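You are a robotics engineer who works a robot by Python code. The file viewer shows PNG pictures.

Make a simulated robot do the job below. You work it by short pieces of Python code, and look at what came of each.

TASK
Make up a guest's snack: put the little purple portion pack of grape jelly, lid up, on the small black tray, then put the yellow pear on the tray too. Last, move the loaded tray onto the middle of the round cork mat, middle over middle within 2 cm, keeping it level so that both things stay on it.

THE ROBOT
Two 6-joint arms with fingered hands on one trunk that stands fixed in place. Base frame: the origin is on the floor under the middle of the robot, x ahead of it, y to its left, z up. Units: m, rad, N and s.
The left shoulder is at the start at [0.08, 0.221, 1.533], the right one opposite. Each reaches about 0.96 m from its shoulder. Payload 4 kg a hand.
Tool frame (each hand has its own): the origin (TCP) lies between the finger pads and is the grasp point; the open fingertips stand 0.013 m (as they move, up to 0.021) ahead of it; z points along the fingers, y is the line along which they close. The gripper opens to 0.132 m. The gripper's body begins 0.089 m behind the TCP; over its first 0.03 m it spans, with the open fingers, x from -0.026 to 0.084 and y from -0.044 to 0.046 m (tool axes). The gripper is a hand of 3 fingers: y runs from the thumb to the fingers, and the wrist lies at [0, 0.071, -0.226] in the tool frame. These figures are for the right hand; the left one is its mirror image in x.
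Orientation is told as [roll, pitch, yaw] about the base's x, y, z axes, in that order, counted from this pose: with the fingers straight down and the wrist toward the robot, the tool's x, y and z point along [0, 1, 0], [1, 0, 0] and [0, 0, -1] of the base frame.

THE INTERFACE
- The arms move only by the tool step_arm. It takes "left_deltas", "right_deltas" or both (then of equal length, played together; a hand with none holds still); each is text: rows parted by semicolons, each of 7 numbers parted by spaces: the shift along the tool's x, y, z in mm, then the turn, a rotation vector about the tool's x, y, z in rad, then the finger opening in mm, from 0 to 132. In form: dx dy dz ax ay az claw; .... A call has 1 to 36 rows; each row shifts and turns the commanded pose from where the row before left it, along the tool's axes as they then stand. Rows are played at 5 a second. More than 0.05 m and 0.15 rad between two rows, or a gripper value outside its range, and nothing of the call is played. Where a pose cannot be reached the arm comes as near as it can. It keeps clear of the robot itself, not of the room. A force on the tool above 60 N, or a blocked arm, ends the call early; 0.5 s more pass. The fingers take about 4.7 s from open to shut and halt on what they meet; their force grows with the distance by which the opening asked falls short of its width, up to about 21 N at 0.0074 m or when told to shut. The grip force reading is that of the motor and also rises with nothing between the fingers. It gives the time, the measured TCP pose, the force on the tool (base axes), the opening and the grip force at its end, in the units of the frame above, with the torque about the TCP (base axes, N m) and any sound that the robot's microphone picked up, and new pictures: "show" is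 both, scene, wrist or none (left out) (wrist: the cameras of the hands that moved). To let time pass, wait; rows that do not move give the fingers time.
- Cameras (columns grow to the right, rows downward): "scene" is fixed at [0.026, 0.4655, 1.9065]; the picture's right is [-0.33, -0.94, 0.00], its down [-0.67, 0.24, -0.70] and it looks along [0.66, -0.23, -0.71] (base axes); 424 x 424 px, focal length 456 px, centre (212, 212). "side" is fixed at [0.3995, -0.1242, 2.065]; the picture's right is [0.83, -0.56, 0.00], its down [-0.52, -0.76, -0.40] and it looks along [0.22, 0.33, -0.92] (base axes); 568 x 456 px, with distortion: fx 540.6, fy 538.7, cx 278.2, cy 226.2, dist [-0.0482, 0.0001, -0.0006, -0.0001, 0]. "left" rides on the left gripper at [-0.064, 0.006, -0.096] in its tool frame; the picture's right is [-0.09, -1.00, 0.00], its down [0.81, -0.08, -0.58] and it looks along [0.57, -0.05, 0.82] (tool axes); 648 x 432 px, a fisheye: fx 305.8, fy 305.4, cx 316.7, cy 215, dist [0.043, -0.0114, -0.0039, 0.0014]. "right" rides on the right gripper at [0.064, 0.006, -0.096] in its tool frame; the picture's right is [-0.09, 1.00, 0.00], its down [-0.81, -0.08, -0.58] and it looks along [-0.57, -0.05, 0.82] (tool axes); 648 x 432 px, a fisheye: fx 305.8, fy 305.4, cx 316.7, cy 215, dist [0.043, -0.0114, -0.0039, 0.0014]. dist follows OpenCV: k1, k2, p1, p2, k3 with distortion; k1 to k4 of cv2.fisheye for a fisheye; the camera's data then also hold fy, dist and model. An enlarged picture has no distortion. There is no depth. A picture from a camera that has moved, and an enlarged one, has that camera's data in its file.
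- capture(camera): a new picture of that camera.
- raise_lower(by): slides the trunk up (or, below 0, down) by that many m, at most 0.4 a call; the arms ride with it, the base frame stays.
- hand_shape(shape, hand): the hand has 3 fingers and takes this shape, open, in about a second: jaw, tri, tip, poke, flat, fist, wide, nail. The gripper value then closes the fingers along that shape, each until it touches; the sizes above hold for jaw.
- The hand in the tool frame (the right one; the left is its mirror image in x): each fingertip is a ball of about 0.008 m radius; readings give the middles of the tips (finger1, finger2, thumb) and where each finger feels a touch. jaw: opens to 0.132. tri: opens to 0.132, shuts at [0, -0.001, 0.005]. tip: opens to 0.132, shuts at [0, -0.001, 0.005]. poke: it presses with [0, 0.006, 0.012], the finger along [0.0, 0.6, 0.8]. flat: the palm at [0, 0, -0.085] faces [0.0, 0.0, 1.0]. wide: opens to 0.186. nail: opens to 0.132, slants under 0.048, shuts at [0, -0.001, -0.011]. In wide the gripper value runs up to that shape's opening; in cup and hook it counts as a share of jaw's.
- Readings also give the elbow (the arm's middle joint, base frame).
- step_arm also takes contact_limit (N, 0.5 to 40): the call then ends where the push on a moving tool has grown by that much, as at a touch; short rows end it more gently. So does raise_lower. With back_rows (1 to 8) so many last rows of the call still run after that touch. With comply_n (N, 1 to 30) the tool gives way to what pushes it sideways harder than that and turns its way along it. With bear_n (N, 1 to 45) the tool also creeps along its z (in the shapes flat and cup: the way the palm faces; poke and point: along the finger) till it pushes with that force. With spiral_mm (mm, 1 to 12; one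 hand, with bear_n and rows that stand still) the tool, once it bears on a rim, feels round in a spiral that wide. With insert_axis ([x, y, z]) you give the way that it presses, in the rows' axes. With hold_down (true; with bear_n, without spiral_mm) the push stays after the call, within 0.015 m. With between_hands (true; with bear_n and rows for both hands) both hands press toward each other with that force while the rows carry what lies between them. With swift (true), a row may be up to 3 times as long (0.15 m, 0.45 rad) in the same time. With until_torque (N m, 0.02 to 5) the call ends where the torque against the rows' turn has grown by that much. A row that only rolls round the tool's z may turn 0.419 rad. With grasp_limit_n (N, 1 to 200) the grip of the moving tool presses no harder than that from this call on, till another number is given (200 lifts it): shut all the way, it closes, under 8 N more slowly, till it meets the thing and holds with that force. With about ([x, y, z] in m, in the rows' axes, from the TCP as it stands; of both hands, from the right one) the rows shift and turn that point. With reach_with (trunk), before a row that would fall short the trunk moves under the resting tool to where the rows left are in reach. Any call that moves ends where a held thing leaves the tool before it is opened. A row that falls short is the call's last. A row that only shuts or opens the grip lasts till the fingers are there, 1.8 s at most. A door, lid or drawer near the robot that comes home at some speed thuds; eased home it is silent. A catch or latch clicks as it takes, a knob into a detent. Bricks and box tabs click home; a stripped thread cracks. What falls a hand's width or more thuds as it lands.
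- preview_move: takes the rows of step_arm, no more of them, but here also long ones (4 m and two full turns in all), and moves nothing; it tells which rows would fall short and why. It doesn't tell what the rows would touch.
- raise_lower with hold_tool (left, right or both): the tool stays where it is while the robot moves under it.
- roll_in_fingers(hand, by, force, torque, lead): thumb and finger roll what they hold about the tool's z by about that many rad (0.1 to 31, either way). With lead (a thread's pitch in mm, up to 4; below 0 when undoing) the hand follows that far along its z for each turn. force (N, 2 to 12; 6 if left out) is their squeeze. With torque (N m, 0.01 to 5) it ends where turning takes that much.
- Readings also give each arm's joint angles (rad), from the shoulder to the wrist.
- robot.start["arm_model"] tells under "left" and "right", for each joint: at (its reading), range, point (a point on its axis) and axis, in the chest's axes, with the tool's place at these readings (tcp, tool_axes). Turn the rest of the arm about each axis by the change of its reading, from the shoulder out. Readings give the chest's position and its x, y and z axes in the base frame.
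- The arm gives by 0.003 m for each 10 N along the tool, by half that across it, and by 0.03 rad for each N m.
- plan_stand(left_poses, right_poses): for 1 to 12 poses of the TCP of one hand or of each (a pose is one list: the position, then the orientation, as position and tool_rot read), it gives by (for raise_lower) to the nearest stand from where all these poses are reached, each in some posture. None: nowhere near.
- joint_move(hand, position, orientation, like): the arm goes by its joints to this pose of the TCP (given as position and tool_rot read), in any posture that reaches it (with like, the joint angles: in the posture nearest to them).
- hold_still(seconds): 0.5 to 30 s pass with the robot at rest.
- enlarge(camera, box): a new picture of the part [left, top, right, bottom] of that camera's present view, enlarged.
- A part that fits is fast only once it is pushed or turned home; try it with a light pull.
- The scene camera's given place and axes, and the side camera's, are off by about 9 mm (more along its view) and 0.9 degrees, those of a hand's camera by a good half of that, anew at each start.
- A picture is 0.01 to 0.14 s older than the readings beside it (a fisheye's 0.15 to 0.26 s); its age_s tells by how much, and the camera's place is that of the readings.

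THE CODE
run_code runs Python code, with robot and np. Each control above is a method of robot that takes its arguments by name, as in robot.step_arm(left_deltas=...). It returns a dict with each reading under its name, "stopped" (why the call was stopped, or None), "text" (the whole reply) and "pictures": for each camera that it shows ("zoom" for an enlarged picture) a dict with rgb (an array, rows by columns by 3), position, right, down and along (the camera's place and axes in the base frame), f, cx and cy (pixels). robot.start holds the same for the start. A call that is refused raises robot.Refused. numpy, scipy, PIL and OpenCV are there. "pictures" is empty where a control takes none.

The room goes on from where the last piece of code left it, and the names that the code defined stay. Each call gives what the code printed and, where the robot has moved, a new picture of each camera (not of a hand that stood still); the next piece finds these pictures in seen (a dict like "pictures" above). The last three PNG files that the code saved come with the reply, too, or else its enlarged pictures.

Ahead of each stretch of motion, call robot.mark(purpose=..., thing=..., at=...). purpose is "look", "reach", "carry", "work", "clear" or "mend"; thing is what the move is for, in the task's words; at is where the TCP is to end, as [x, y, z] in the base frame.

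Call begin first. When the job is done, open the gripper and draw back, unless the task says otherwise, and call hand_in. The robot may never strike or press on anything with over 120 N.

Request:
begin()

```text
The code runs in /workdir/runs/start0.
time: 0.0
left_position: [0.363, 0.2209, 0.8017]
left_tool_rot: [0.0, 0.001, 0.001]
left_ft_force: [-0.7, 0.1, 0.5]
left_ft_torque: [-0.01, 0.0, -0.02]
left_grip_width: 0.1318
left_gripper_force: 0.0
left_shape: jaw
left_fingertips: [[-0.012, 0.0744, 0.0054], [0.0118, 0.0748, 0.0051], [0.0003, -0.0754, 0.0039]]
left_joint angles: [0.0, -0.01, 0.0, 1.306, 0.0, -1.993, 0.0]
left_elbow: [0.1138, 0.2201, 1.1573]
right_position: [0.3631, -0.2208, 0.8017]
right_tool_rot: [0.001, 0.002, 0.001]
right_ft_force: [0.2, 0.1, -0.5]
right_ft_torque: [0.01, 0.04, 0.01]
right_grip_width: 0.132
right_gripper_force: 0.1
right_shape: jaw
right_fingertips: [[0.0113, 0.0741, 0.0051], [-0.0117, 0.0742, 0.0057], [0.0001, -0.0745, 0.004]]
right_joint angles: [0.0, -0.01, 0.0, 1.309, 0.0, -1.995, 0.0]
right_elbow: [0.1155, -0.2222, 1.1573]
trunk travel left (down, up): [-0.785, 0.055]
chest position: [0.0027, 0.0, 1.5328]
chest axes: [[1.0, 0.0, -0.0016], [0.0, 1.0, 0.0], [0.0016, 0.0, 1.0]]
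at 0 s; pictures: scene, right, left, side
```

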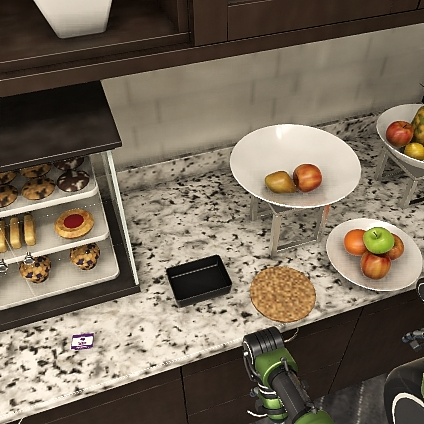

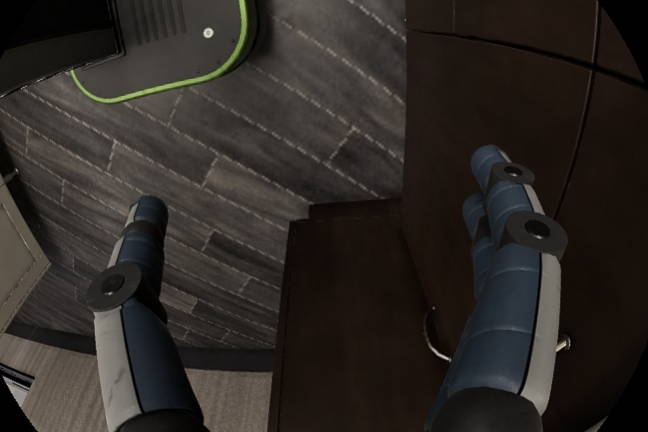

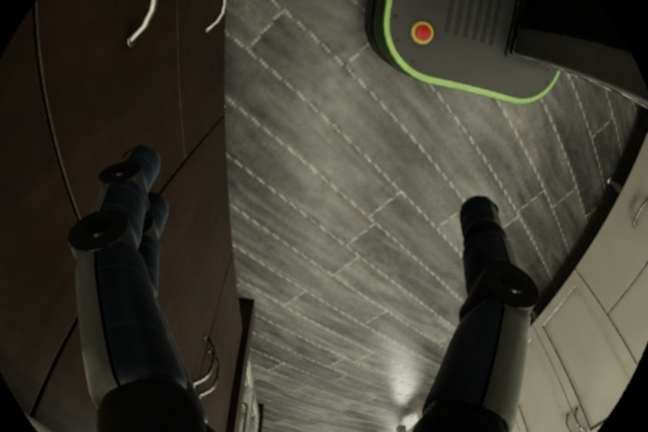

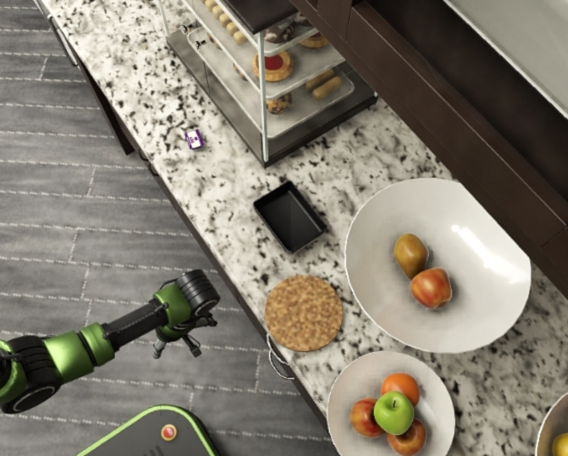

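```python
from PIL import Image
import json
print(robot.start.keys())
for k,v in robot.start['pictures'].items():
    print(k,{a:(b if a!='rgb' else b.shape) for a,b in v.items()})
print(robot.start['arm_model'])
Z={}
def zoom(cam,box,name):
    r=robot.enlarge(camera=cam,box=box)
    p=r['pictures']['zoom']; Z[name]=p
    Image.fromarray(p['rgb']).save(name+'.png')
    print(name,{a:(b if a!='rgb' else b.shape) for a,b in p.items()})
    return p
zoom('scene',[55,315,110,370],'sc_jelly')
zoom('side',[165,110,225,170],'si_jelly')
zoom('scene',[220,110,380,270],'sc_bowl')
```

```text
dict_keys(['stopped', 'text', 'time', 'left_position', 'left_tool_rot', 'left_ft_force', 'left_ft_torque', 'left_grip_width', 'left_gripper_force', 'left_shape', 'left_fingertips', 'left_joint angles', 'left_elbow', 'right_position', 'right_tool_rot', 'right_ft_force', 'right_ft_torque', 'right_grip_width', 'right_gripper_force', 'right_shape', 'right_fingertips', 'right_joint angles', 'right_elbow', 'trunk travel left (down, up)', 'chest position', 'chest axes', 'pictures', 'arm_model'])
scene {'position': array([0.026 , 0.4655, 1.9065]), 'right': array([-0.332 , -0.9433,  0.    ]), 'down': array([-0.6734,  0.237 , -0.7003]), 'along': array([ 0.6606, -0.2325, -0.7139]), 'f': 456.2, 'cx': 212.0, 'cy': 212.0, 'age_s': 0.022, 'rgb': (424, 424, 3)}
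right {'position': array([ 0.3712, -0.1573,  0.898 ]), 'right': array([ 0.9957, -0.0922, -0.0014]), 'down': array([-0.0745, -0.8136,  0.5766]), 'along': array([-0.0543, -0.574 , -0.8171]), 'f': 305.8, 'cx': 316.7, 'cy': 215.0, 'fy': 305.4, 'dist': array([ 0.043 , -0.0114, -0.0039,  0.0014]), 'model': 'fisheye', 'age_s': 0.174, 'rgb': (432, 648, 3)}
left {'position': array([0.3707, 0.155 , 0.8962]), 'right': array([-0.9959, -0.091 ,  0.0013]), 'down': array([-0.0738,  0.8149,  0.5748]), 'along': array([-0.0534,  0.5724, -0.8183]), 'f': 305.8, 'cx': 316.7, 'cy': 215.0, 'fy': 305.4, 'dist': array([ 0.043 , -0.0114, -0.0039,  0.0014]), 'model': 'fisheye', 'age_s': 0.219, 'rgb': (432, 648, 3)}
side {'position': array([ 0.3995, -0.1242,  2.065 ]), 'right': array([ 0.8263, -0.5633,  0.    ]), 'down': array([-0.5172, -0.7586, -0.3963]), 'along': array([ 0.2232,  0.3274, -0.9181]), 'f': 540.6, 'cx': 278.2, 'cy': 226.2, 'fy': 538.7, 'dist': array([-0.0482,  0.0001, -0.0006, -0.0001,  0.    ]), 'model': 'radial', 'age_s': 0.04, 'rgb': (456, 568, 3)}
{'left': {'at': [0.0, -0.0103, 0.0, 1.3062, 0.0, -1.99334, 0.0], 'range': [[-1.8675, 1.8675], [-1.15192, 2.16421], [0.0, 0.0], [0.03491, 2.56563], [-2.86234, 2.86234], [-2.00713, 2.00713], [-3.00197, 3.00197]], 'point': [[0.0773, 0.2208, 0.1039], [0.0775, 0.2208, 0.0003], [0.0765, 0.2208, -0.1122], [0.1122, 0.2208, -0.375], [0.2074, 0.2208, -0.4411], [0.4313, 0.2208, -0.5039], [0.3864, 0.2208, -0.5576]], 'axis': [[-0.0016, 0.0, 1.0], [0.0, -1.0, 0.0], [0.0, 0.0, 0.0], [0.0, -1.0, 0.0], [-0.9629, 0.0, 0.2698], [0.0, -1.0, 0.0], [0.641, 0.0, 0.7675]], 'slides': [False, False, False, False, False, False, False], 'tcp': [0.3611, 0.2208, -0.7296], 'tool_axes': [[0.0, 1.0, 0.0], [1.0, 0.0, 0.0023], [0.0023, 0.0, -1.0]]}, 'right': {'at': [0.0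, -0.01117, 0.0, 1.3083, 0.0, -1.99439, 0.0], 'range': [[-1.8675, 1.8675], [-1.15192, 2.16421], [0.0, 0.0], [0.03491, 2.56563], [-2.86234, 2.86234], [-2.00713, 2.00713], [-3.00197, 3.00197]], 'point': [[0.0773, -0.2209, 0.1039], [0.0775, -0.2209, 0.0003], [0.0764, -0.2209, -0.1122], [0.1118, -0.2208, -0.3751], [0.207, -0.2208, -0.4411], [0.4311, -0.2208, -0.5036], [0.3862, -0.2208, -0.5573]], 'axis': [[0.0016, 0.0, -1.0], [0.0, -1.0, 0.0], [0.0, 0.0, 0.0], [0.0, -1.0, 0.0], [0.9632, 0.0, -0.2688], [0.0, -1.0, 0.0], [-0.641, 0.0, -0.7675]], 'slides': [False, False, False, False, False, False, False], 'tcp': [0.3609, -0.2209, -0.7293], 'tool_axes': [[0.0, 1.0, -0.0001], [1.0, 0.0, 0.0023], [0.0023, -0.0001, -1.0]]}}
sc_jelly {'position': array([0.026 , 0.4655, 1.9065]), 'right': array([-0.332 , -0.9433,  0.    ]), 'down': array([-0.6734,  0.237 , -0.7003]), 'along': array([ 0.6606, -0.2325, -0.7139]), 'f': 3516.7, 'cx': 1210.3, 'cy': -794.0, 'age_s': 0.022, 'rgb': (424, 424, 3)}
si_jelly {'position': array([ 0.3995, -0.1242,  2.065 ]), 'right': array([ 0.8263, -0.5633,  0.    ]), 'down': array([-0.5172, -0.7586, -0.3963]), 'along': array([ 0.2232,  0.3274, -0.9181]), 'f': 4040.3, 'cx': 907.7, 'cy': 874.8, 'age_s': 0.04, 'rgb': (453, 568, 3)}
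sc_bowl {'position': array([0.026 , 0.4655, 1.9065]), 'right': array([-0.332 , -0.9433,  0.    ]), 'down': array([-0.6734,  0.237 , -0.7003]), 'along': array([ 0.6606, -0.2325, -0.7139]), 'f': 1208.9, 'cx': -21.2, 'cy': 270.3, 'age_s': 0.022, 'rgb': (424, 424, 3)}
at 0 s; pictures: sc_jelly.png, si_jelly.png, sc_bowl.png
```

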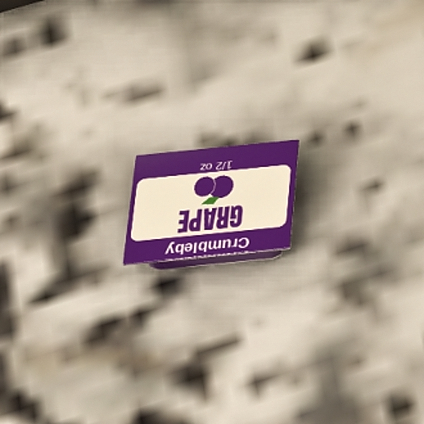

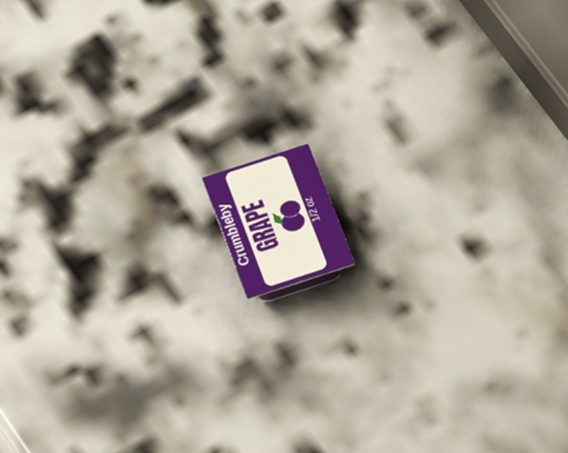

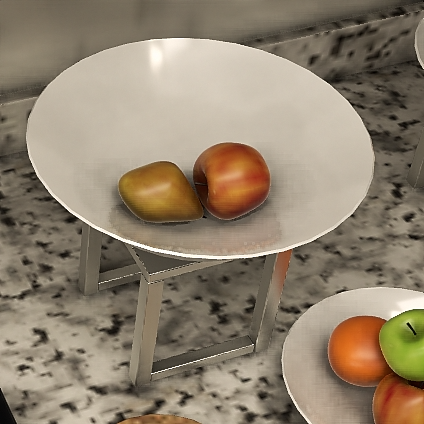

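```python
zoom('scene',[155,235,245,325],'sc_tray')
zoom('side',[240,170,340,260],'si_tray')
zoom('side',[375,220,475,320],'si_pear')
```

```text
sc_tray {'position': array([0.026 , 0.4655, 1.9065]), 'right': array([-0.332 , -0.9433,  0.    ]), 'down': array([-0.6734,  0.237 , -0.7003]), 'along': array([ 0.6606, -0.2325, -0.7139]), 'f': 2149.1, 'cx': 268.5, 'cy': -108.4, 'age_s': 0.022, 'rgb': (424, 424, 3)}
si_tray {'position': array([ 0.3995, -0.1242,  2.065 ]), 'right': array([ 0.8263, -0.5633,  0.    ]), 'down': array([-0.5172, -0.7586, -0.3963]), 'along': array([ 0.2232,  0.3274, -0.9181]), 'f': 2711.0, 'cx': 224.5, 'cy': 282.9, 'age_s': 0.04, 'rgb': (453, 568, 3)}
si_pear {'position': array([ 0.3995, -0.1242,  2.065 ]), 'right': array([ 0.8263, -0.5633,  0.    ]), 'down': array([-0.5172, -0.7586, -0.3963]), 'along': array([ 0.2232,  0.3274, -0.9181]), 'f': 2420.8, 'cx': -377.5, 'cy': 27.7, 'age_s': 0.04, 'rgb': (453, 568, 3)}
at 0 s; pictures: sc_tray.png, si_tray.png, si_pear.png
```

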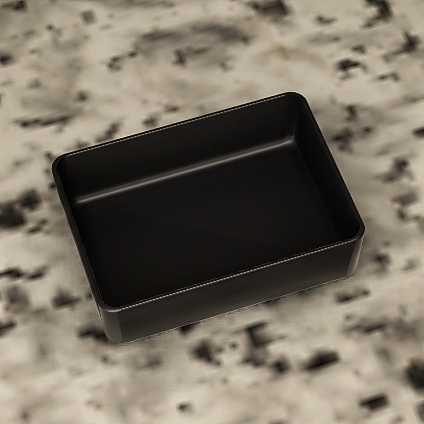

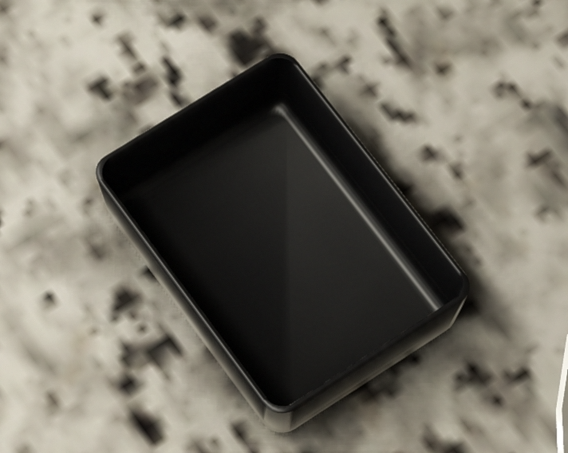

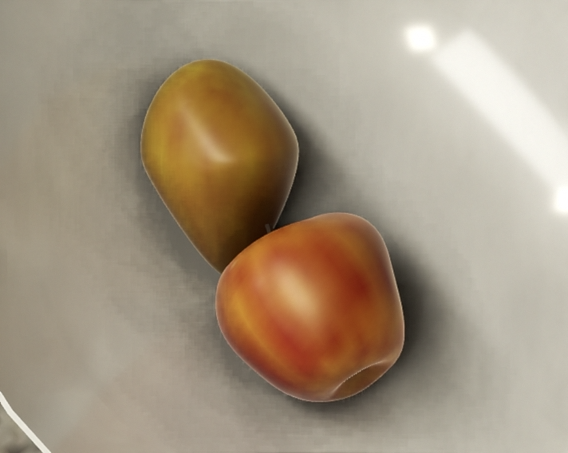

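```python
zoom('scene',[255,145,330,220],'sc_pear')
zoom('scene',[240,250,330,340],'sc_mat')
zoom('side',[250,265,360,360],'si_mat')
```

```text
sc_pear {'position': array([0.026 , 0.4655, 1.9065]), 'right': array([-0.332 , -0.9433,  0.    ]), 'down': array([-0.6734,  0.237 , -0.7003]), 'along': array([ 0.6606, -0.2325, -0.7139]), 'f': 2578.9, 'cx': -243.1, 'cy': 378.8, 'age_s': 0.022, 'rgb': (424, 424, 3)}
sc_mat {'position': array([0.026 , 0.4655, 1.9065]), 'right': array([-0.332 , -0.9433,  0.    ]), 'down': array([-0.6734,  0.237 , -0.7003]), 'along': array([ 0.6606, -0.2325, -0.7139]), 'f': 2149.1, 'cx': -131.9, 'cy': -179.0, 'age_s': 0.022, 'rgb': (424, 424, 3)}
si_mat {'position': array([ 0.3995, -0.1242,  2.065 ]), 'right': array([ 0.8263, -0.5633,  0.    ]), 'down': array([-0.5172, -0.7586, -0.3963]), 'along': array([ 0.2232,  0.3274, -0.9181]), 'f': 2552.1, 'cx': 156.7, 'cy': -184.1, 'age_s': 0.04, 'rgb': (453, 568, 3)}
at 0 s; pictures: sc_pear.png, sc_mat.png, si_mat.png
```

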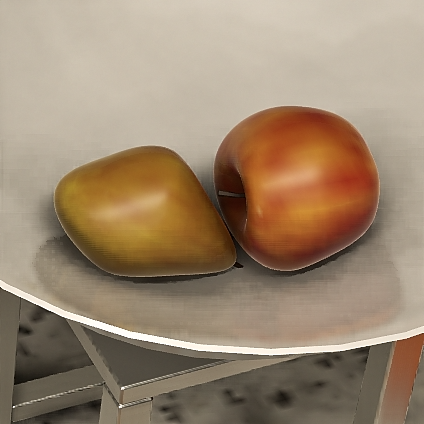

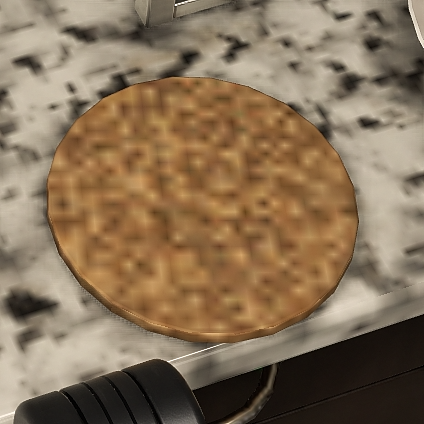

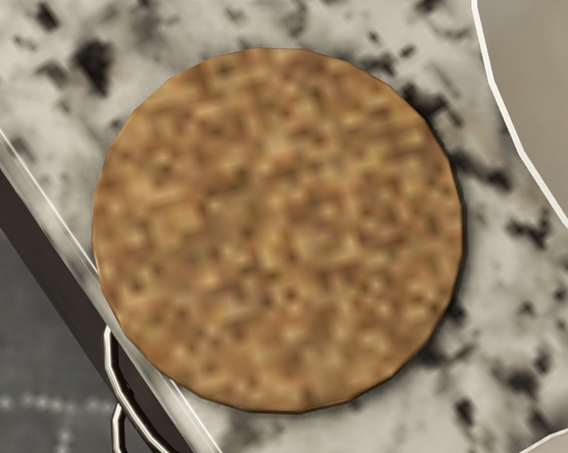

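```python
zoom('scene',[340,80,424,190],'sc_bowl2')
zoom('side',[480,370,568,456],'si_bowl2')
zoom('side',[320,160,568,370],'si_bowl')
```

```text
sc_bowl2 {'position': array([0.026 , 0.4655, 1.9065]), 'right': array([-0.332 , -0.9433,  0.    ]), 'down': array([-0.6734,  0.237 , -0.7003]), 'along': array([ 0.6606, -0.2325, -0.7139]), 'f': 1758.3, 'cx': -393.2, 'cy': 508.8, 'age_s': 0.022, 'rgb': (424, 424, 3)}
si_bowl2 {'position': array([ 0.3995, -0.1242,  2.065 ]), 'right': array([ 0.8263, -0.5633,  0.    ]), 'down': array([-0.5172, -0.7586, -0.3963]), 'along': array([ 0.2232,  0.3274, -0.9181]), 'f': 2703.5, 'cx': -927.1, 'cy': -730.0, 'age_s': 0.04, 'rgb': (453, 568, 3)}
si_bowl {'position': array([ 0.3995, -0.1242,  2.065 ]), 'right': array([ 0.8263, -0.5633,  0.    ]), 'down': array([-0.5172, -0.7586, -0.3963]), 'along': array([ 0.2232,  0.3274, -0.9181]), 'f': 1142.1, 'cx': -63.7, 'cy': 142.2, 'age_s': 0.04, 'rgb': (453, 568, 3)}
at 0 s; pictures: sc_bowl2.png, si_bowl2.png, si_bowl.png
```

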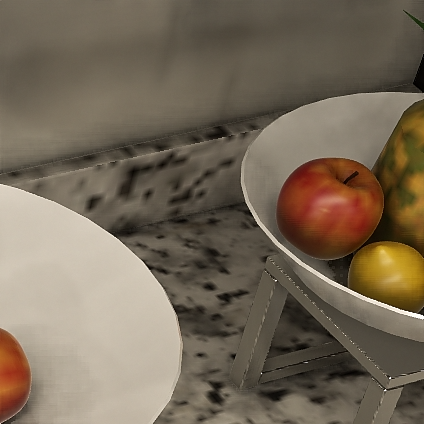

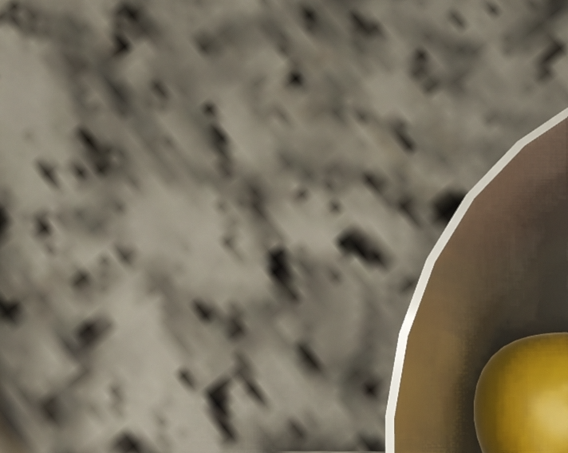

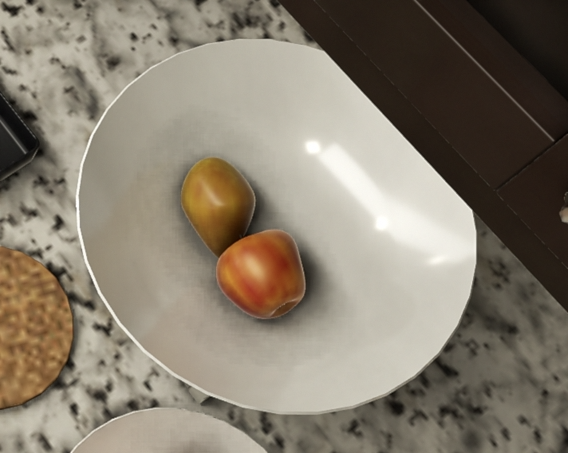

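```python
zoom('scene',[390,130,424,170],'sc_yel')
def ray(p,u,v):
    import cv2
    if 'dist' in p and p.get('model')=='fisheye':
        K=np.array([[p['f'],0,p['cx']],[0,p['fy'],p['cy']],[0,0,1]])
        x,y=cv2.fisheye.undistortPoints(np.array([[[u,v]]],float),K,np.array(p['dist'],float))[0,0]
    elif 'dist' in p:
        K=np.array([[p['f'],0,p['cx']],[0,p['fy'],p['cy']],[0,0,1]])
        x,y=cv2.undistortPoints(np.array([[[u,v]]],float),K,np.array(p['dist'],float))[0,0]
    else:
        x=(u-p['cx'])/p['f']; y=(v-p['cy'])/p.get('fy',p['f'])
    d=np.array(p['along'])+x*np.array(p['right'])+y*np.array(p['down'])
    return np.array(p['position']),d/np.linalg.norm(d)
def tri(*obs):
    A=np.zeros((3,3));b=np.zeros(3);R=[]
    for p,u,v in obs:
        o,d=ray(p,u,v);M=np.eye(3)-np.outer(d,d);A+=M;b+=M@o;R.append((o,M))
    X=np.linalg.solve(A,b)
    return X,[round(float(np.linalg.norm(M@(X-o))),4) for o,M in R]
def onz(p,u,v,z):
    o,d=ray(p,u,v);return o+d*(z-o[2])/d[2]
np.set_printoptions(precision=4,suppress=True)
sj,ij=Z['sc_jelly'],Z['si_jelly']
print('jelly')
for a,b in [((136,155),(308,144)),((300,139),(355,264)),((290,248),(248,298)),((123,264),(203,178))]:
    print(tri((sj,*a),(ij,*b)))
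print('tray')
st,it=Z['sc_tray'],Z['si_tray']
for a,b in [((54,157),(283,53)),((301,93),(468,292)),((364,237),(281,412)),((107,310),(96,170))]:
    print(tri((st,*a),(it,*b)))
print('tray bottom',tri((st,356,275),(it,281,432)))
print('mat',tri((Z['sc_mat'],203,206),(Z['si_mat'],278,229)))
print('pear',tri((Z['sc_pear'],140,211),(Z['si_pear'],220,160)))
print('apple',tri((Z['sc_pear'],297,188),(Z['si_pear'],311,306)))
print('apple stem',tri((Z['sc_pear'],219,192),(Z['si_pear'],268,226)))
```

```text
sc_yel {'position': array([0.026 , 0.4655, 1.9065]), 'right': array([-0.332 , -0.9433,  0.    ]), 'down': array([-0.6734,  0.237 , -0.7003]), 'along': array([ 0.6606, -0.2325, -0.7139]), 'f': 4835.4, 'cx': -1823.2, 'cy': 869.2, 'age_s': 0.022, 'rgb': (424, 424, 3)}
jelly
(array([0.6518, 0.5971, 0.9428]), [0.0064, 0.0064])
(array([0.6406, 0.5491, 0.943 ]), [0.0065, 0.0065])
(array([0.6056, 0.5578, 0.9426]), [0.0065, 0.0065])
(array([0.6168, 0.6054, 0.9425]), [0.0064, 0.0064])
tray
(array([0.7468, 0.3409, 0.9703]), [0.0063, 0.0063])
(array([0.7462, 0.1983, 0.9684]), [0.0069, 0.0069])
(array([0.6467, 0.1994, 0.9638]), [0.0076, 0.0076])
(array([0.6447, 0.341 , 0.9671]), [0.0062, 0.0062])
tray bottom (array([0.6493, 0.2022, 0.9269]), [0.0081, 0.0081])
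mat (array([0.6   , 0.077 , 0.9311]), [0.007, 0.007])
pear (array([0.7902, 0.0182, 1.1331]), [0.0054, 0.0054])
apple (array([ 0.7765, -0.0513,  1.1389]), [0.0068, 0.0068])
apple stem (array([ 0.7839, -0.0161,  1.1405]), [0.0064, 0.0064])
at 0 s; pictures: sc_yel.png
```

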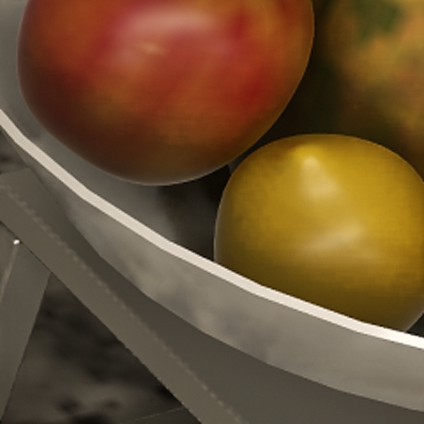

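```python
zoom('side',[130,260,240,370],'si_hand')
zoom('side',[150,0,400,200],'si_case')
zoom('scene',[0,60,260,320],'sc_case')
```

```text
si_hand {'position': array([ 0.3995, -0.1242,  2.065 ]), 'right': array([ 0.8263, -0.5633,  0.    ]), 'down': array([-0.5172, -0.7586, -0.3963]), 'along': array([ 0.2232,  0.3274, -0.9181]), 'f': 2196.6, 'cx': 664.8, 'cy': -138.0, 'age_s': 0.04, 'rgb': (453, 568, 3)}
si_case {'position': array([ 0.3995, -0.1242,  2.065 ]), 'right': array([ 0.8263, -0.5633,  0.    ]), 'down': array([-0.5172, -0.7586, -0.3963]), 'along': array([ 0.2232,  0.3274, -0.9181]), 'f': 1205.9, 'cx': 291.1, 'cy': 511.7, 'age_s': 0.04, 'rgb': (453, 568, 3)}
sc_case {'position': array([0.026 , 0.4655, 1.9065]), 'right': array([-0.332 , -0.9433,  0.    ]), 'down': array([-0.6734,  0.237 , -0.7003]), 'along': array([ 0.6606, -0.2325, -0.7139]), 'f': 743.9, 'cx': 345.7, 'cy': 247.9, 'age_s': 0.022, 'rgb': (424, 424, 3)}
at 0 s; pictures: si_hand.png, si_case.png, sc_case.png
```

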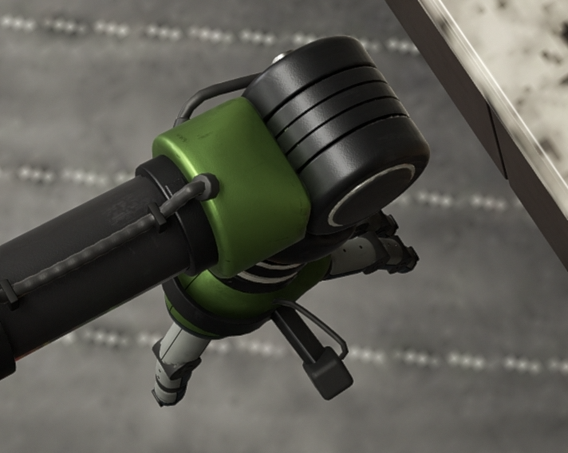

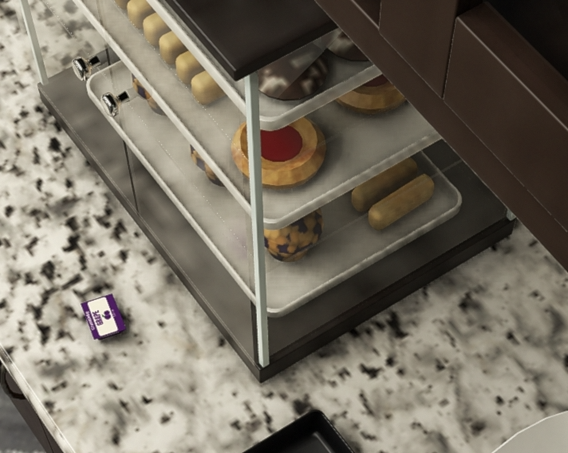

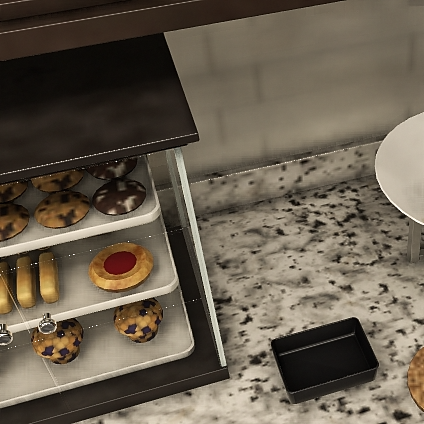

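```python
P0=robot.start['pictures']
for k in ['scene','side']:
    im=P0[k]['rgb'].astype(float)/255
    im=(im**0.55*255).astype(np.uint8)
    Image.fromarray(im).resize((im.shape[1]*2,im.shape[0]*2),Image.LANCZOS).save(k+'_full.png')
zoom('scene',[220,310,334,424],'sc_hand')
```

```text
sc_hand {'position': array([0.026 , 0.4655, 1.9065]), 'right': array([-0.332 , -0.9433,  0.    ]), 'down': array([-0.6734,  0.237 , -0.7003]), 'along': array([ 0.6606, -0.2325, -0.7139]), 'f': 1696.6, 'cx': -29.8, 'cy': -364.5, 'age_s': 0.022, 'rgb': (424, 424, 3)}
at 0 s; pictures: scene_full.png, side_full.png, sc_hand.png
```

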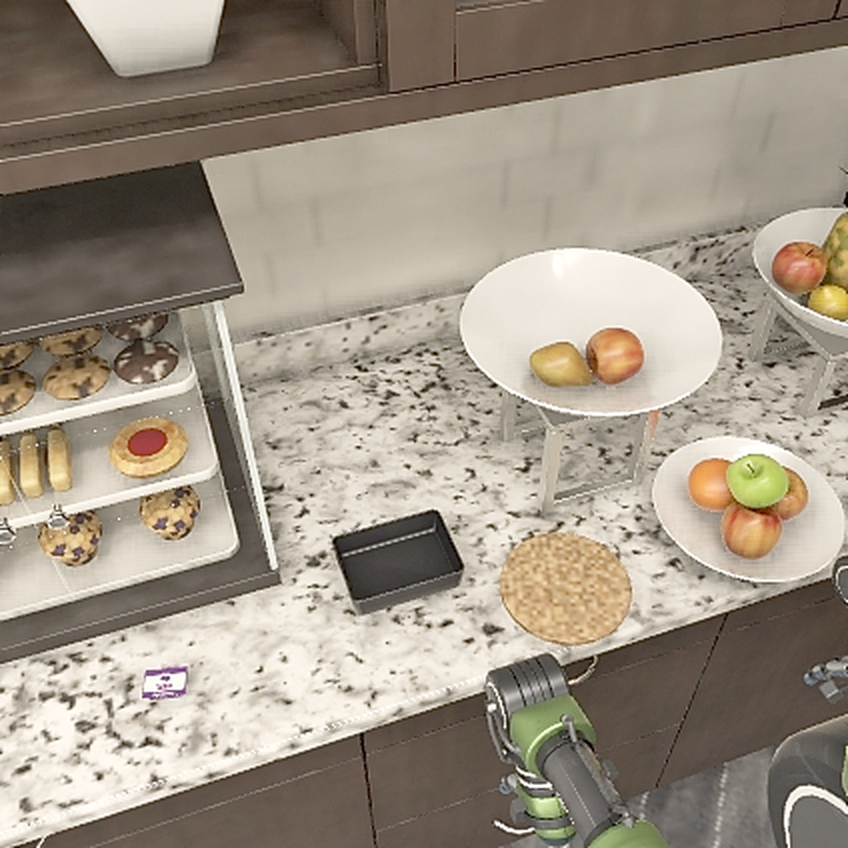

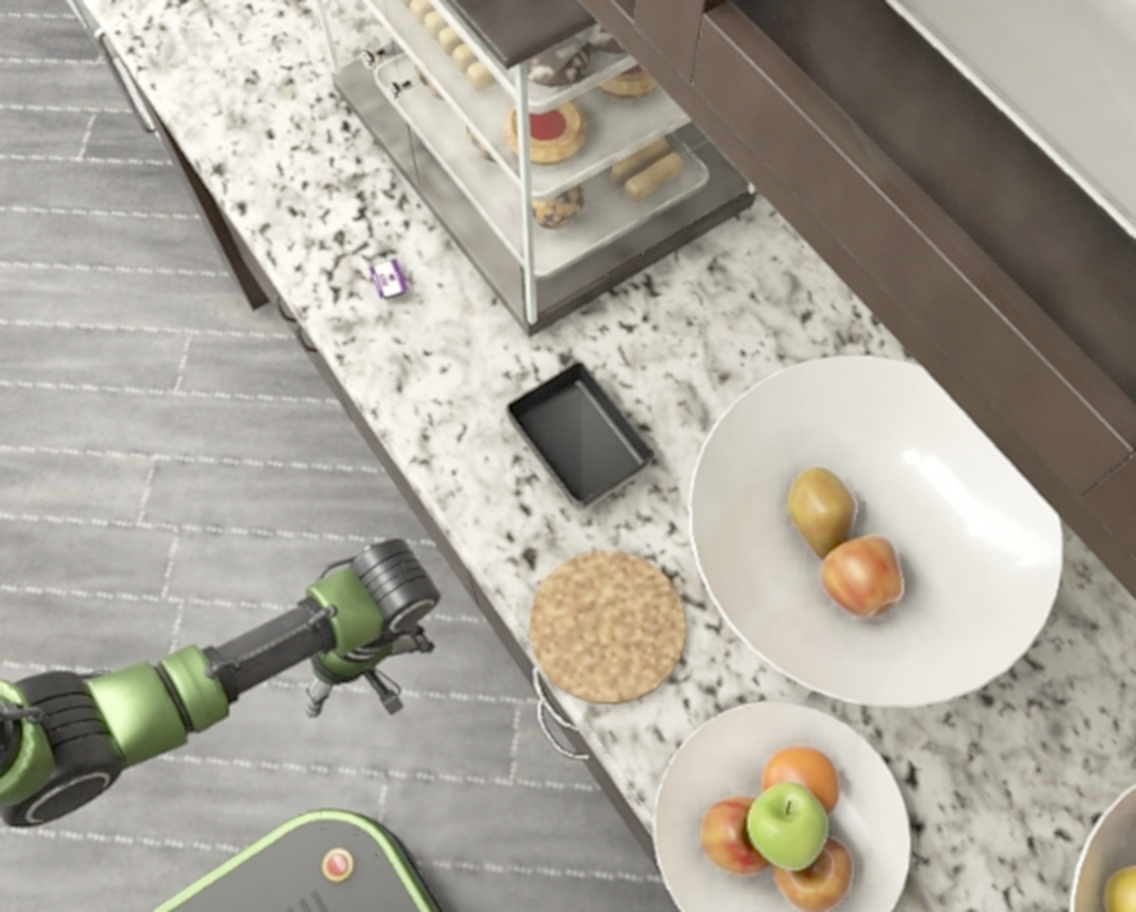

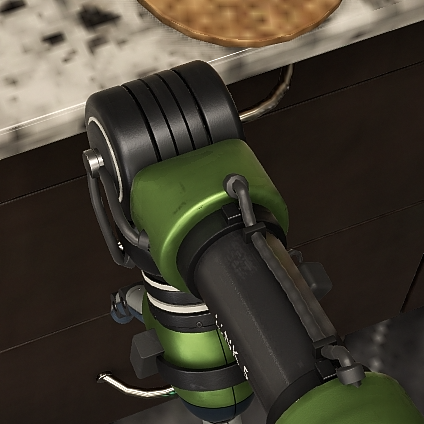

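```python
import cv2
def proj(p,X):
    X=np.atleast_2d(np.array(X,float))-np.array(p['position'])
    c=np.stack([X@np.array(p['right']),X@np.array(p['down']),X@np.array(p['along'])],1)
    K=np.array([[p['f'],0,p['cx']],[0,p.get('fy',p['f']),p['cy']],[0,0,1]])
    if p.get('model')=='fisheye':
        return cv2.fisheye.projectPoints(c[None],np.zeros(3),np.zeros(3),K,np.array(p['dist'],float))[0][0]
    return cv2.projectPoints(c,np.zeros(3),np.zeros(3),K,np.array(p.get('dist',np.zeros(5)),float))[0][:,0]
S,I=P0['scene'],P0['side']
print('case base corner',tri((Z['sc_case'],228,379),(Z['si_case'],262,383)))
print('case top corner',tri((Z['sc_case'],198,133),(Z['si_case'],236,72)))
print('knob',tri((Z['sc_case'],47,326),(Z['si_case'],109,104)))
print('knob2',tri((Z['sc_case'],3,337),(Z['si_case'],79,68)))
print('cab',tri((S,456/2,81/2),(I,693/2,80/2)))
for u,v in [(200,160),(520,100),(847,48)]:
    o,d=ray(S,u/2,v/2); print('cab bottom', [o+d*(x-o[0])/d[0] for x in (0.8,0.83)])
for u,v in [(0,848),(360,730),(730,610)]: print('edge',onz(S,u/2,v/2,0.925))
for u,v in [(200,190),(400,460),(600,760)]: print('edge',onz(I,u/2,v/2,0.925))
rimS=[(27,135),(60,75),(170,39),(300,68),(374,165),(340,226),(225,261),(120,241),(55,198)]
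rimI=[(77,200),(110,105),(250,39),(476,250),(440,352),(310,413),(200,390),(110,310)]
def circ(P):
    A=np.c_[2*P[:,:2],np.ones(len(P))];b=(P[:,:2]**2).sum(1);s=np.linalg.lstsq(A,b,rcond=None)[0];r=np.sqrt(s[2]+s[0]**2+s[1]**2)
    return s[:2],r,np.std(np.linalg.norm(P[:,:2]-s[:2],axis=1))
for z in [1.14,1.16,1.18,1.2]:
    print(z,circ(np.array([onz(Z['sc_bowl'],*q,z) for q in rimS])),circ(np.array([onz(Z['si_bowl'],*q,z) for q in rimI])))
print('wrist',proj(Z['si_hand'],[[0.4348,0.2208,1.028],[0.4348,0.18,1.028]]),proj(Z['sc_hand'],[[0.4348,0.2208,1.028],[0.4348,0.26,1.028]]))
print('thumb',proj(Z['si_hand'],[[0.363-0.0754,0.2209,0.7978],[0.363+0.0744,0.2089,0.7963],[0.3707,0.155,0.8962]]))
```

```text
case base corner (array([0.7306, 0.4204, 0.9239]), [0.0068, 0.0068])
case top corner (array([0.7102, 0.401 , 1.4131]), [0.0052, 0.0052])
knob (array([0.7048, 0.6284, 1.1752]), [0.0061, 0.0061])
knob2 (array([0.7031, 0.6804, 1.177 ]), [0.006, 0.006])
cab (array([0.7156, 0.1994, 1.5688]), [0.0071, 0.0071])
cab bottom [array([0.8   , 0.4081, 1.4841]), array([0.83  , 0.4059, 1.4678])]
cab bottom [array([0.8   , 0.0933, 1.4901]), array([0.83  , 0.0788, 1.474 ])]
cab bottom [array([ 0.8   , -0.292 ,  1.4867]), array([ 0.83  , -0.3214,  1.4704])]
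edge [0.5    0.7639 0.925 ]
edge [0.4998 0.3757 0.925 ]
edge [ 0.498 -0.108  0.925]
edge [0.5045 0.8489 0.925 ]
edge [0.5232 0.3754 0.925 ]
edge [ 0.5192 -0.0281  0.925 ]
1.14 (array([ 0.8353, -0.0508]), np.float64(0.1705789047358188), np.float64(0.0005895126343305483)) (array([ 0.8273, -0.0133]), np.float64(0.1699329512222684), np.float64(0.000244487039953905))
1.16 (array([ 0.8142, -0.0373]), np.float64(0.1661280526879158), np.float64(0.0005741306999709595)) (array([ 0.818 , -0.0157]), np.float64(0.16625872524989604), np.float64(0.00023920083368462303))
1.18 (array([ 0.7931, -0.0238]), np.float64(0.16167720064001612), np.float64(0.0005587487656114289)) (array([ 0.8088, -0.0181]), np.float64(0.16258449927752083), np.float64(0.00023391462741536746))
1.2 (array([ 0.772 , -0.0104]), np.float64(0.15722634859211476), np.float64(0.0005433668312518526)) (array([ 0.7995, -0.0205]), np.float64(0.15891027330514818), np.float64(0.00022862842114607568))
wrist [[326.6398 130.1796]
 [370.0231 197.7266]] [[139.3144 136.8365]
 [ 74.5579 158.3512]]
thumb [[161.2849 385.5522]
 [397.0261 256.8373]
 [321.3454 367.0976]]
at 0 s; pictures: none, as the robot has not moved
```

```python
from scipy.spatial.transform import Rotation as Rot, Slerp
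from scipy.optimize import least_squares
R0=np.array([[0,1,0],[1,0,0],[0,0,-1.]]).T
def RPY(r,p,y): return Rot.from_euler('xyz',[r,p,y]).as_matrix()@R0
def toRPY(R): return Rot.from_matrix(R@R0.T).as_euler('xyz')
AM=robot.start['arm_model']
chest=np.array(robot.start['chest position']); CA=np.array(robot.start['chest axes']).T
def fk(q,h='left',ch=None,pts=False):
    m=AM[h]; ch=chest if ch is None else ch
    R=np.eye(3);t=np.zeros(3);P=[]
    for i in range(7):
        p=np.array(m['point'][i]);a=np.array(m['axis'][i])
        P.append(ch+CA@(R@p+t))
        if np.linalg.norm(a)<0.5: continue
        Ri=Rot.from_rotvec(a/np.linalg.norm(a)*(q[i]-m['at'][i])).as_matrix()
        t=R@(p-Ri@p)+t;R=R@Ri
    X=ch+CA@(R@np.array(m['tcp'])+t);RR=CA@R@np.array(m['tool_axes']).T
    return (X,RR,np.array(P)) if pts else (X,RR)
idx=[0,1,3,4,5,6]
def ik(X,R,q0,h='left',ch=None):
    def f(v):
        q=np.zeros(7);q[idx]=v;x,r=fk(q,h,ch)
        return np.r_[x-X,0.3*Rot.from_matrix(r@R.T).as_rotvec()]
    s=least_squares(f,np.array(q0)[idx]);q=np.zeros(7);q[idx]=s.x
    return q,float(np.linalg.norm(s.fun))
d2r=np.pi/180
g=[0.3,0.6,0,0.8,0.3,-0.7,2.5]
for name,X,y in [('jelly',[0.629,0.577,0.935],167),('jelly up',[0.629,0.577,1.03],167),('trayJ',[0.70,0.312,0.94],180),('trayJ',[0.70,0.312,0.94],176),('trayJup',[0.70,0.312,1.02],180),('pear',[0.79,0.02,1.13],160),('pear',[0.79,0.02,1.13],153),('pear up',[0.79,0.02,1.22],153),('trayP',[0.70,0.25,0.96],125),('tray',[0.696,0.26,0.95],180),('mat',[0.6,0.067,0.955],180),('mat',[0.6,0.067,0.955],150)]:
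    for dz in [0,-0.08]:
        q,e=ik(np.array(X),RPY(0,0,y*d2r),g,ch=chest+[0,0,dz]);P=fk(q,ch=chest+[0,0,dz],pts=True)[2]
        print(name,y,dz,q,round(e,4),'elbow',P[3],'wrist',P[5])
# cabinet bottom edge from two planes
def plane(p,a,b):
    o,d1=ray(p,*a);_,d2=ray(p,*b);n=np.cross(d1,d2);n/=np.linalg.norm(n);return n,n@o
n1,c1=plane(S,(100,80),(423.5,24));n2,c2=plane(I,(290,0),(568,298))
for y in [0.3,0,-0.1]:
    print('cab edge',y,np.linalg.solve(np.array([n1,n2,[0,1,0]]),[c1,c2,y]))
```

```text
jelly 167 0 [ 0.6596  0.7716  0.      0.522   0.6723 -0.9268  1.9419] 0.0 elbow [0.3083 0.3977 1.2907] wrist [0.5601 0.5929 1.1606]
jelly 167 -0.08 [ 0.6596  0.6749  0.      0.9385  0.5667 -1.1882  2.1545] 0.0 elbow [0.2888 0.3826 1.1839] wrist [0.5601 0.5929 1.1606]
jelly up 167 0 [ 0.6596  0.6723  0.      0.9868  0.5574 -1.2269  2.1806] 0.0 elbow [0.2882 0.3821 1.2632] wrist [0.5601 0.5929 1.2556]
jelly up 167 -0.08 [ 0.6595  0.696   0.      1.1785  0.5287 -1.4114  2.2953] 0.0 elbow [0.2932 0.386  1.1895] wrist [0.5601 0.5929 1.2556]
trayJ 180 0 [ 0.1646  0.515   0.      0.9919  0.1444 -0.8207  2.9162] 0.0 elbow [0.295  0.2565 1.2253] wrist [0.6293 0.312  1.1656]
trayJ 180 -0.08 [ 0.1646  0.5007  0.      1.2486  0.121  -1.061   2.9558] 0.0 elbow [0.2906 0.2558 1.1422] wrist [0.6293 0.312  1.1656]
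trayJ 176 0 [ 0.1733  0.5187  0.      0.9858  0.2108 -0.8322  2.8108] 0.0 elbow [0.2958 0.2585 1.2261] wrist [0.6295 0.3169 1.1656]
trayJ 176 -0.08 [ 0.1733  0.5038  0.      1.2436  0.1772 -1.0706  2.8682] 0.0 elbow [0.2913 0.2577 1.1429] wrist [0.6295 0.3169 1.1656]
trayJup 180 0 [ 0.1646  0.5007  0.      1.2486  0.121  -1.061   2.9558] 0.0 elbow [0.2906 0.2558 1.2222] wrist [0.6293 0.312  1.2456]
trayJup 180 -0.08 [ 0.1646  0.5412  0.      1.4182  0.1105 -1.2697  2.9822] 0.0 elbow [0.3029 0.2578 1.1511] wrist [0.6293 0.312  1.2456]
pear 160 0 [-0.2679  0.9307  0.      0.7975  0.0607 -1.0326  3.0482] 0.0 elbow [0.3921 0.1352 1.3395] wrist [0.7236 0.0442 1.3556]
pear 160 -0.08 [-0.2679  0.9796  0.      0.9366  0.0555 -1.2203  3.0603] 0.0 elbow [0.4008 0.1328 1.2755] wrist [0.7236 0.0442 1.3556]
pear 153 0 [-0.2551  0.9369  0.      0.7855  0.1604 -1.0415  2.8935] 0.0 elbow [0.3943 0.1389 1.3415] wrist [0.727  0.0521 1.3556]
pear 153 -0.08 [-0.2551  0.9846  0.      0.9267  0.1469 -1.2282  2.9253] 0.0 elbow [0.4028 0.1367 1.2772] wrist [0.727  0.0521 1.3556]
pear up 153 0 [-0.2551  0.9942  0.      0.9375  0.1458 -1.2483  2.9285] 0.0 elbow [0.4044 0.1362 1.3604] wrist [0.727  0.0521 1.4456]
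pear up 153 -0.08 [-0.2551  1.0927  0.      0.9805  0.1406 -1.3884  2.9493] 0.0 elbow [0.4193 0.1324 1.3142] wrist [0.727  0.0521 1.4456]
trayP 125 0 [ 0.1493  0.6155  0.      0.8813  0.6592 -1.2217  1.8876] 0.0 elbow [0.3249 0.2576 1.2487] wrist [0.6595 0.3079 1.1856]
trayP 125 -0.08 [ 0.1493  0.5974  0.      1.1459  0.6214 -1.4197  2.0394] 0.0 elbow [0.3198 0.2569 1.1643] wrist [0.6595 0.3079 1.1856]
tray 180 0 [ 0.0718  0.4737  0.      1.0882  0.0606 -0.866   3.0473] 0.0 elbow [0.2845 0.2355 1.2166] wrist [0.6253 0.26   1.1756]
tray 180 -0.08 [ 0.0718  0.473   0.      1.3223  0.0518 -1.099   3.063 ] 0.0 elbow [0.2843 0.2355 1.1365] wrist [0.6253 0.26   1.1756]
mat 180 0 [-0.33    0.2529  0.      1.4318 -0.2458 -1.0274  3.5271] 0.0 elbow [0.2037 0.1785 1.1794] wrist [0.5293 0.067  1.1806]
mat 180 -0.08 [-0.3299  0.2782  0.      1.6311 -0.2216 -1.2459  3.4699] 0.0 elbow [0.2122 0.1756 1.1028] wrist [0.5293 0.067  1.1806]
mat 150 0 [-0.2527  0.2499  0.      1.4361  0.2038 -1.0155  2.8235] 0.0 elbow [0.2056 0.1884 1.179 ] wrist [0.5388 0.1023 1.1806]
mat 150 -0.08 [-0.2527  0.2754  0.      1.6351  0.1831 -1.2358  2.8712] 0.0 elbow [0.2143 0.1862 1.1024] wrist [0.5388 0.1023 1.1806]
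cab edge 0.3 [0.7336 0.3    1.5208]
cab edge 0 [0.736  0.     1.5206]
cab edge -0.1 [ 0.7368 -0.1     1.5205]
at 0 s; pictures: none, as the robot has not moved
```

```python
from scipy.special import comb
last=robot.start
def cur(): return np.array(last['left_position']),RPY(*last['left_tool_rot'])
def bez(C,s):
    C=np.array(C,float);n=len(C)-1
    return sum(comb(n,i)*s**i*(1-s)**(n-i)*C[i] for i in range(n+1))
def ease(n,a=0.2):
    t=(np.arange(n)+0.5)/n;v=np.minimum(1,np.minimum(t,1-t)/a);v=np.sin(v*np.pi/2);return np.cumsum(v)/v.sum()
def rows_of(poses,start=None):
    X,R=cur() if start is None else start;out=[]
    for x,r,w in poses:
        d=R.T@(x-X)*1000;a=Rot.from_matrix(R.T@r).as_rotvec()
        assert np.linalg.norm(d)<50 and np.linalg.norm(a)<0.15,(d,a)
        out.append('%.2f %.2f %.2f %.5f %.5f %.5f %.1f'%(*d,*a,w));X,R=x,r
    return '; '.join(out)
def check(poses):
    q=np.array(last['left_joint angles']);ch=np.array(last['chest position']);rg=np.array(AM['left']['range'])
    for x,r,w in poses:
        q,e=ik(x,r,q,ch=ch);P=fk(q,ch=ch,pts=True)[2]
        bad=[i for i in idx if not rg[i,0]<=q[i]<=rg[i,1]]
        print(x,np.round(toRPY(r)/d2r),round(w),np.round(q[idx],2),'wr',np.round(P[5],3),'ERR' if e>1e-3 else '',bad or '')
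def go(poses,**kw):
    global last
    last=robot.step_arm(left_deltas=rows_of(poses),**kw);show();return last
def show():
    for k in ['stopped','time','left_position','left_tool_rot','left_ft_force','left_ft_torque','left_grip_width','left_gripper_force','left_fingertips','left_joint angles','chest position']: print(k,last.get(k))
    for k in last:
        if k not in robot.start and k!='pictures': print(k,last[k])
X0,Rc=cur()
C=[X0,X0+[-0.005,0.02,0.12],[0.37,0.33,1.06],[0.56,0.52,1.07],[0.626,0.577,1.0]]
poses=[]
for s in ease(26,0.15):
    poses.append((bez(C,s),RPY(0,0,167*d2r*s),132+(58-132)*min(1,s*1.2)))
check(poses)
print(robot.preview_move(left_deltas=rows_of(poses))['text'])
```

```text
[0.3628 0.2216 0.8058] [0. 0. 1.] 131 [ 0.01 -0.01  1.32  0.01 -2.    0.02] wr [0.434 0.223 1.031]  
[0.3625 0.224  0.8177] [0. 0. 6.] 129 [ 0.03 -0.03  1.37  0.05 -2.04  0.07] wr [0.433 0.231 1.043]  [5]
[0.3623 0.2285 0.8354] [ 0.  0. 12.] 126 [ 0.06 -0.04  1.44  0.1  -2.09  0.16] wr [0.432 0.243 1.061]  [5]
[0.3629 0.2352 0.8561] [ 0.  0. 19.] 122 [ 0.11 -0.06  1.52  0.17 -2.14  0.26] wr [0.43  0.258 1.082]  [5]
[0.3645 0.2436 0.8768] [ 0.  0. 26.] 118 [ 0.15 -0.07  1.59  0.23 -2.19  0.37] wr [0.428 0.275 1.102]  [5]
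[0.3673 0.2536 0.8969] [ 0.  0. 33.] 114 [ 0.2  -0.07  1.65  0.3  -2.22  0.48] wr [0.427 0.292 1.122]  [5]
[0.3716 0.2653 0.9164] [ 0.  0. 40.] 111 [ 0.26 -0.07  1.71  0.37 -2.25  0.59] wr [0.426 0.311 1.142]  [5]
[0.3774 0.2784 0.9349] [ 0.  0. 48.] 107 [ 0.31 -0.05  1.75  0.43 -2.27  0.7 ] wr [0.425 0.331 1.16 ]  [5]
[0.3847 0.293  0.9524] [ 0.  0. 55.] 103 [ 0.36 -0.03  1.78  0.5  -2.29  0.82] wr [0.426 0.351 1.178]  [5]
[0.3937 0.309  0.9685] [ 0.  0. 62.] 99 [ 0.41 -0.01  1.79  0.56 -2.29  0.94] wr [0.427 0.371 1.194]  [5]
[0.4042 0.3262 0.9833] [ 0.  0. 69.] 95 [ 0.46  0.03  1.8   0.61 -2.28  1.05] wr [0.429 0.392 1.209]  [5]
[0.4164 0.3446 0.9965] [ 0.  0. 76.] 91 [ 0.5   0.07  1.79  0.66 -2.26  1.16] wr [0.433 0.413 1.222]  [5]
[0.4301 0.3638 1.008 ] [ 0.  0. 84.] 88 [ 0.54  0.11  1.77  0.7  -2.22  1.26] wr [0.438 0.434 1.234]  [5]
[0.4451 0.3839 1.0178] [ 0.  0. 91.] 84 [ 0.57  0.16  1.74  0.73 -2.18  1.35] wr [0.444 0.455 1.243]  [5]
[0.4614 0.4045 1.0257] [ 0.  0. 98.] 80 [ 0.6   0.21  1.7   0.74 -2.12  1.44] wr [0.452 0.475 1.251]  [5]
[0.4787 0.4255 1.0317] [  0.   0. 105.] 76 [ 0.62  0.26  1.65  0.75 -2.06  1.52] wr [0.46  0.494 1.257]  [5]
[0.4968 0.4465 1.0357] [  0.   0. 112.] 72 [ 0.64  0.31  1.59  0.75 -1.98  1.6 ] wr [0.47  0.512 1.261]  
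[0.5155 0.4674 1.0376] [  0.   0. 119.] 68 [ 0.66  0.36  1.52  0.74 -1.9   1.67] wr [0.481 0.529 1.263]  
[0.5343 0.4877 1.0376] [  0.   0. 127.] 65 [ 0.67  0.41  1.44  0.72 -1.8   1.74] wr [0.492 0.544 1.263]  
[0.5531 0.5073 1.0354] [  0.   0. 134.] 61 [ 0.67  0.46  1.36  0.7  -1.7   1.8 ] wr [0.504 0.558 1.261]  
[0.5714 0.5257 1.0313] [  0.   0. 141.] 58 [ 0.68  0.51  1.27  0.68 -1.59  1.87] wr [0.516 0.57  1.257]  
[0.5887 0.5427 1.0251] [  0.   0. 148.] 58 [ 0.68  0.56  1.17  0.65 -1.48  1.93] wr [0.529 0.58  1.251]  
[0.6044 0.5576 1.0171] [  0.   0. 155.] 58 [ 0.67  0.6   1.07  0.63 -1.36  2.  ] wr [0.54  0.587 1.243]  
[0.6165 0.5686 1.0087] [  0.   0. 161.] 58 [ 0.67  0.64  0.98  0.6  -1.25  2.07] wr [0.549 0.591 1.234]  
[0.6237 0.575  1.0024] [  0.   0. 166.] 58 [ 0.66  0.66  0.92  0.58 -1.18  2.11] wr [0.555 0.593 1.228]  
[0.626 0.577 1.   ] [  0.   0. 167.] 58 [ 0.66  0.67  0.9   0.58 -1.16  2.13] wr [0.557 0.593 1.226]  
left hand would fall short: row 2, 3, 4, 5, 6, 7, 8, 9, 10, 11, 12, 23, 24, 25 (row 2: joint 5 at its end (1 is at the shoulder); short by 0.01 m and 0.052 rad; another posture of the arm reaches the last pose; with reach_with the robot looks for a place from which the rows are in reach)
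left fingertips at the last pose, as now bent (base frame): [[0.557, 0.605, 0.996], [0.551, 0.582, 0.996], [0.699, 0.56, 0.997]]
at 0 s; pictures: scene, side
```

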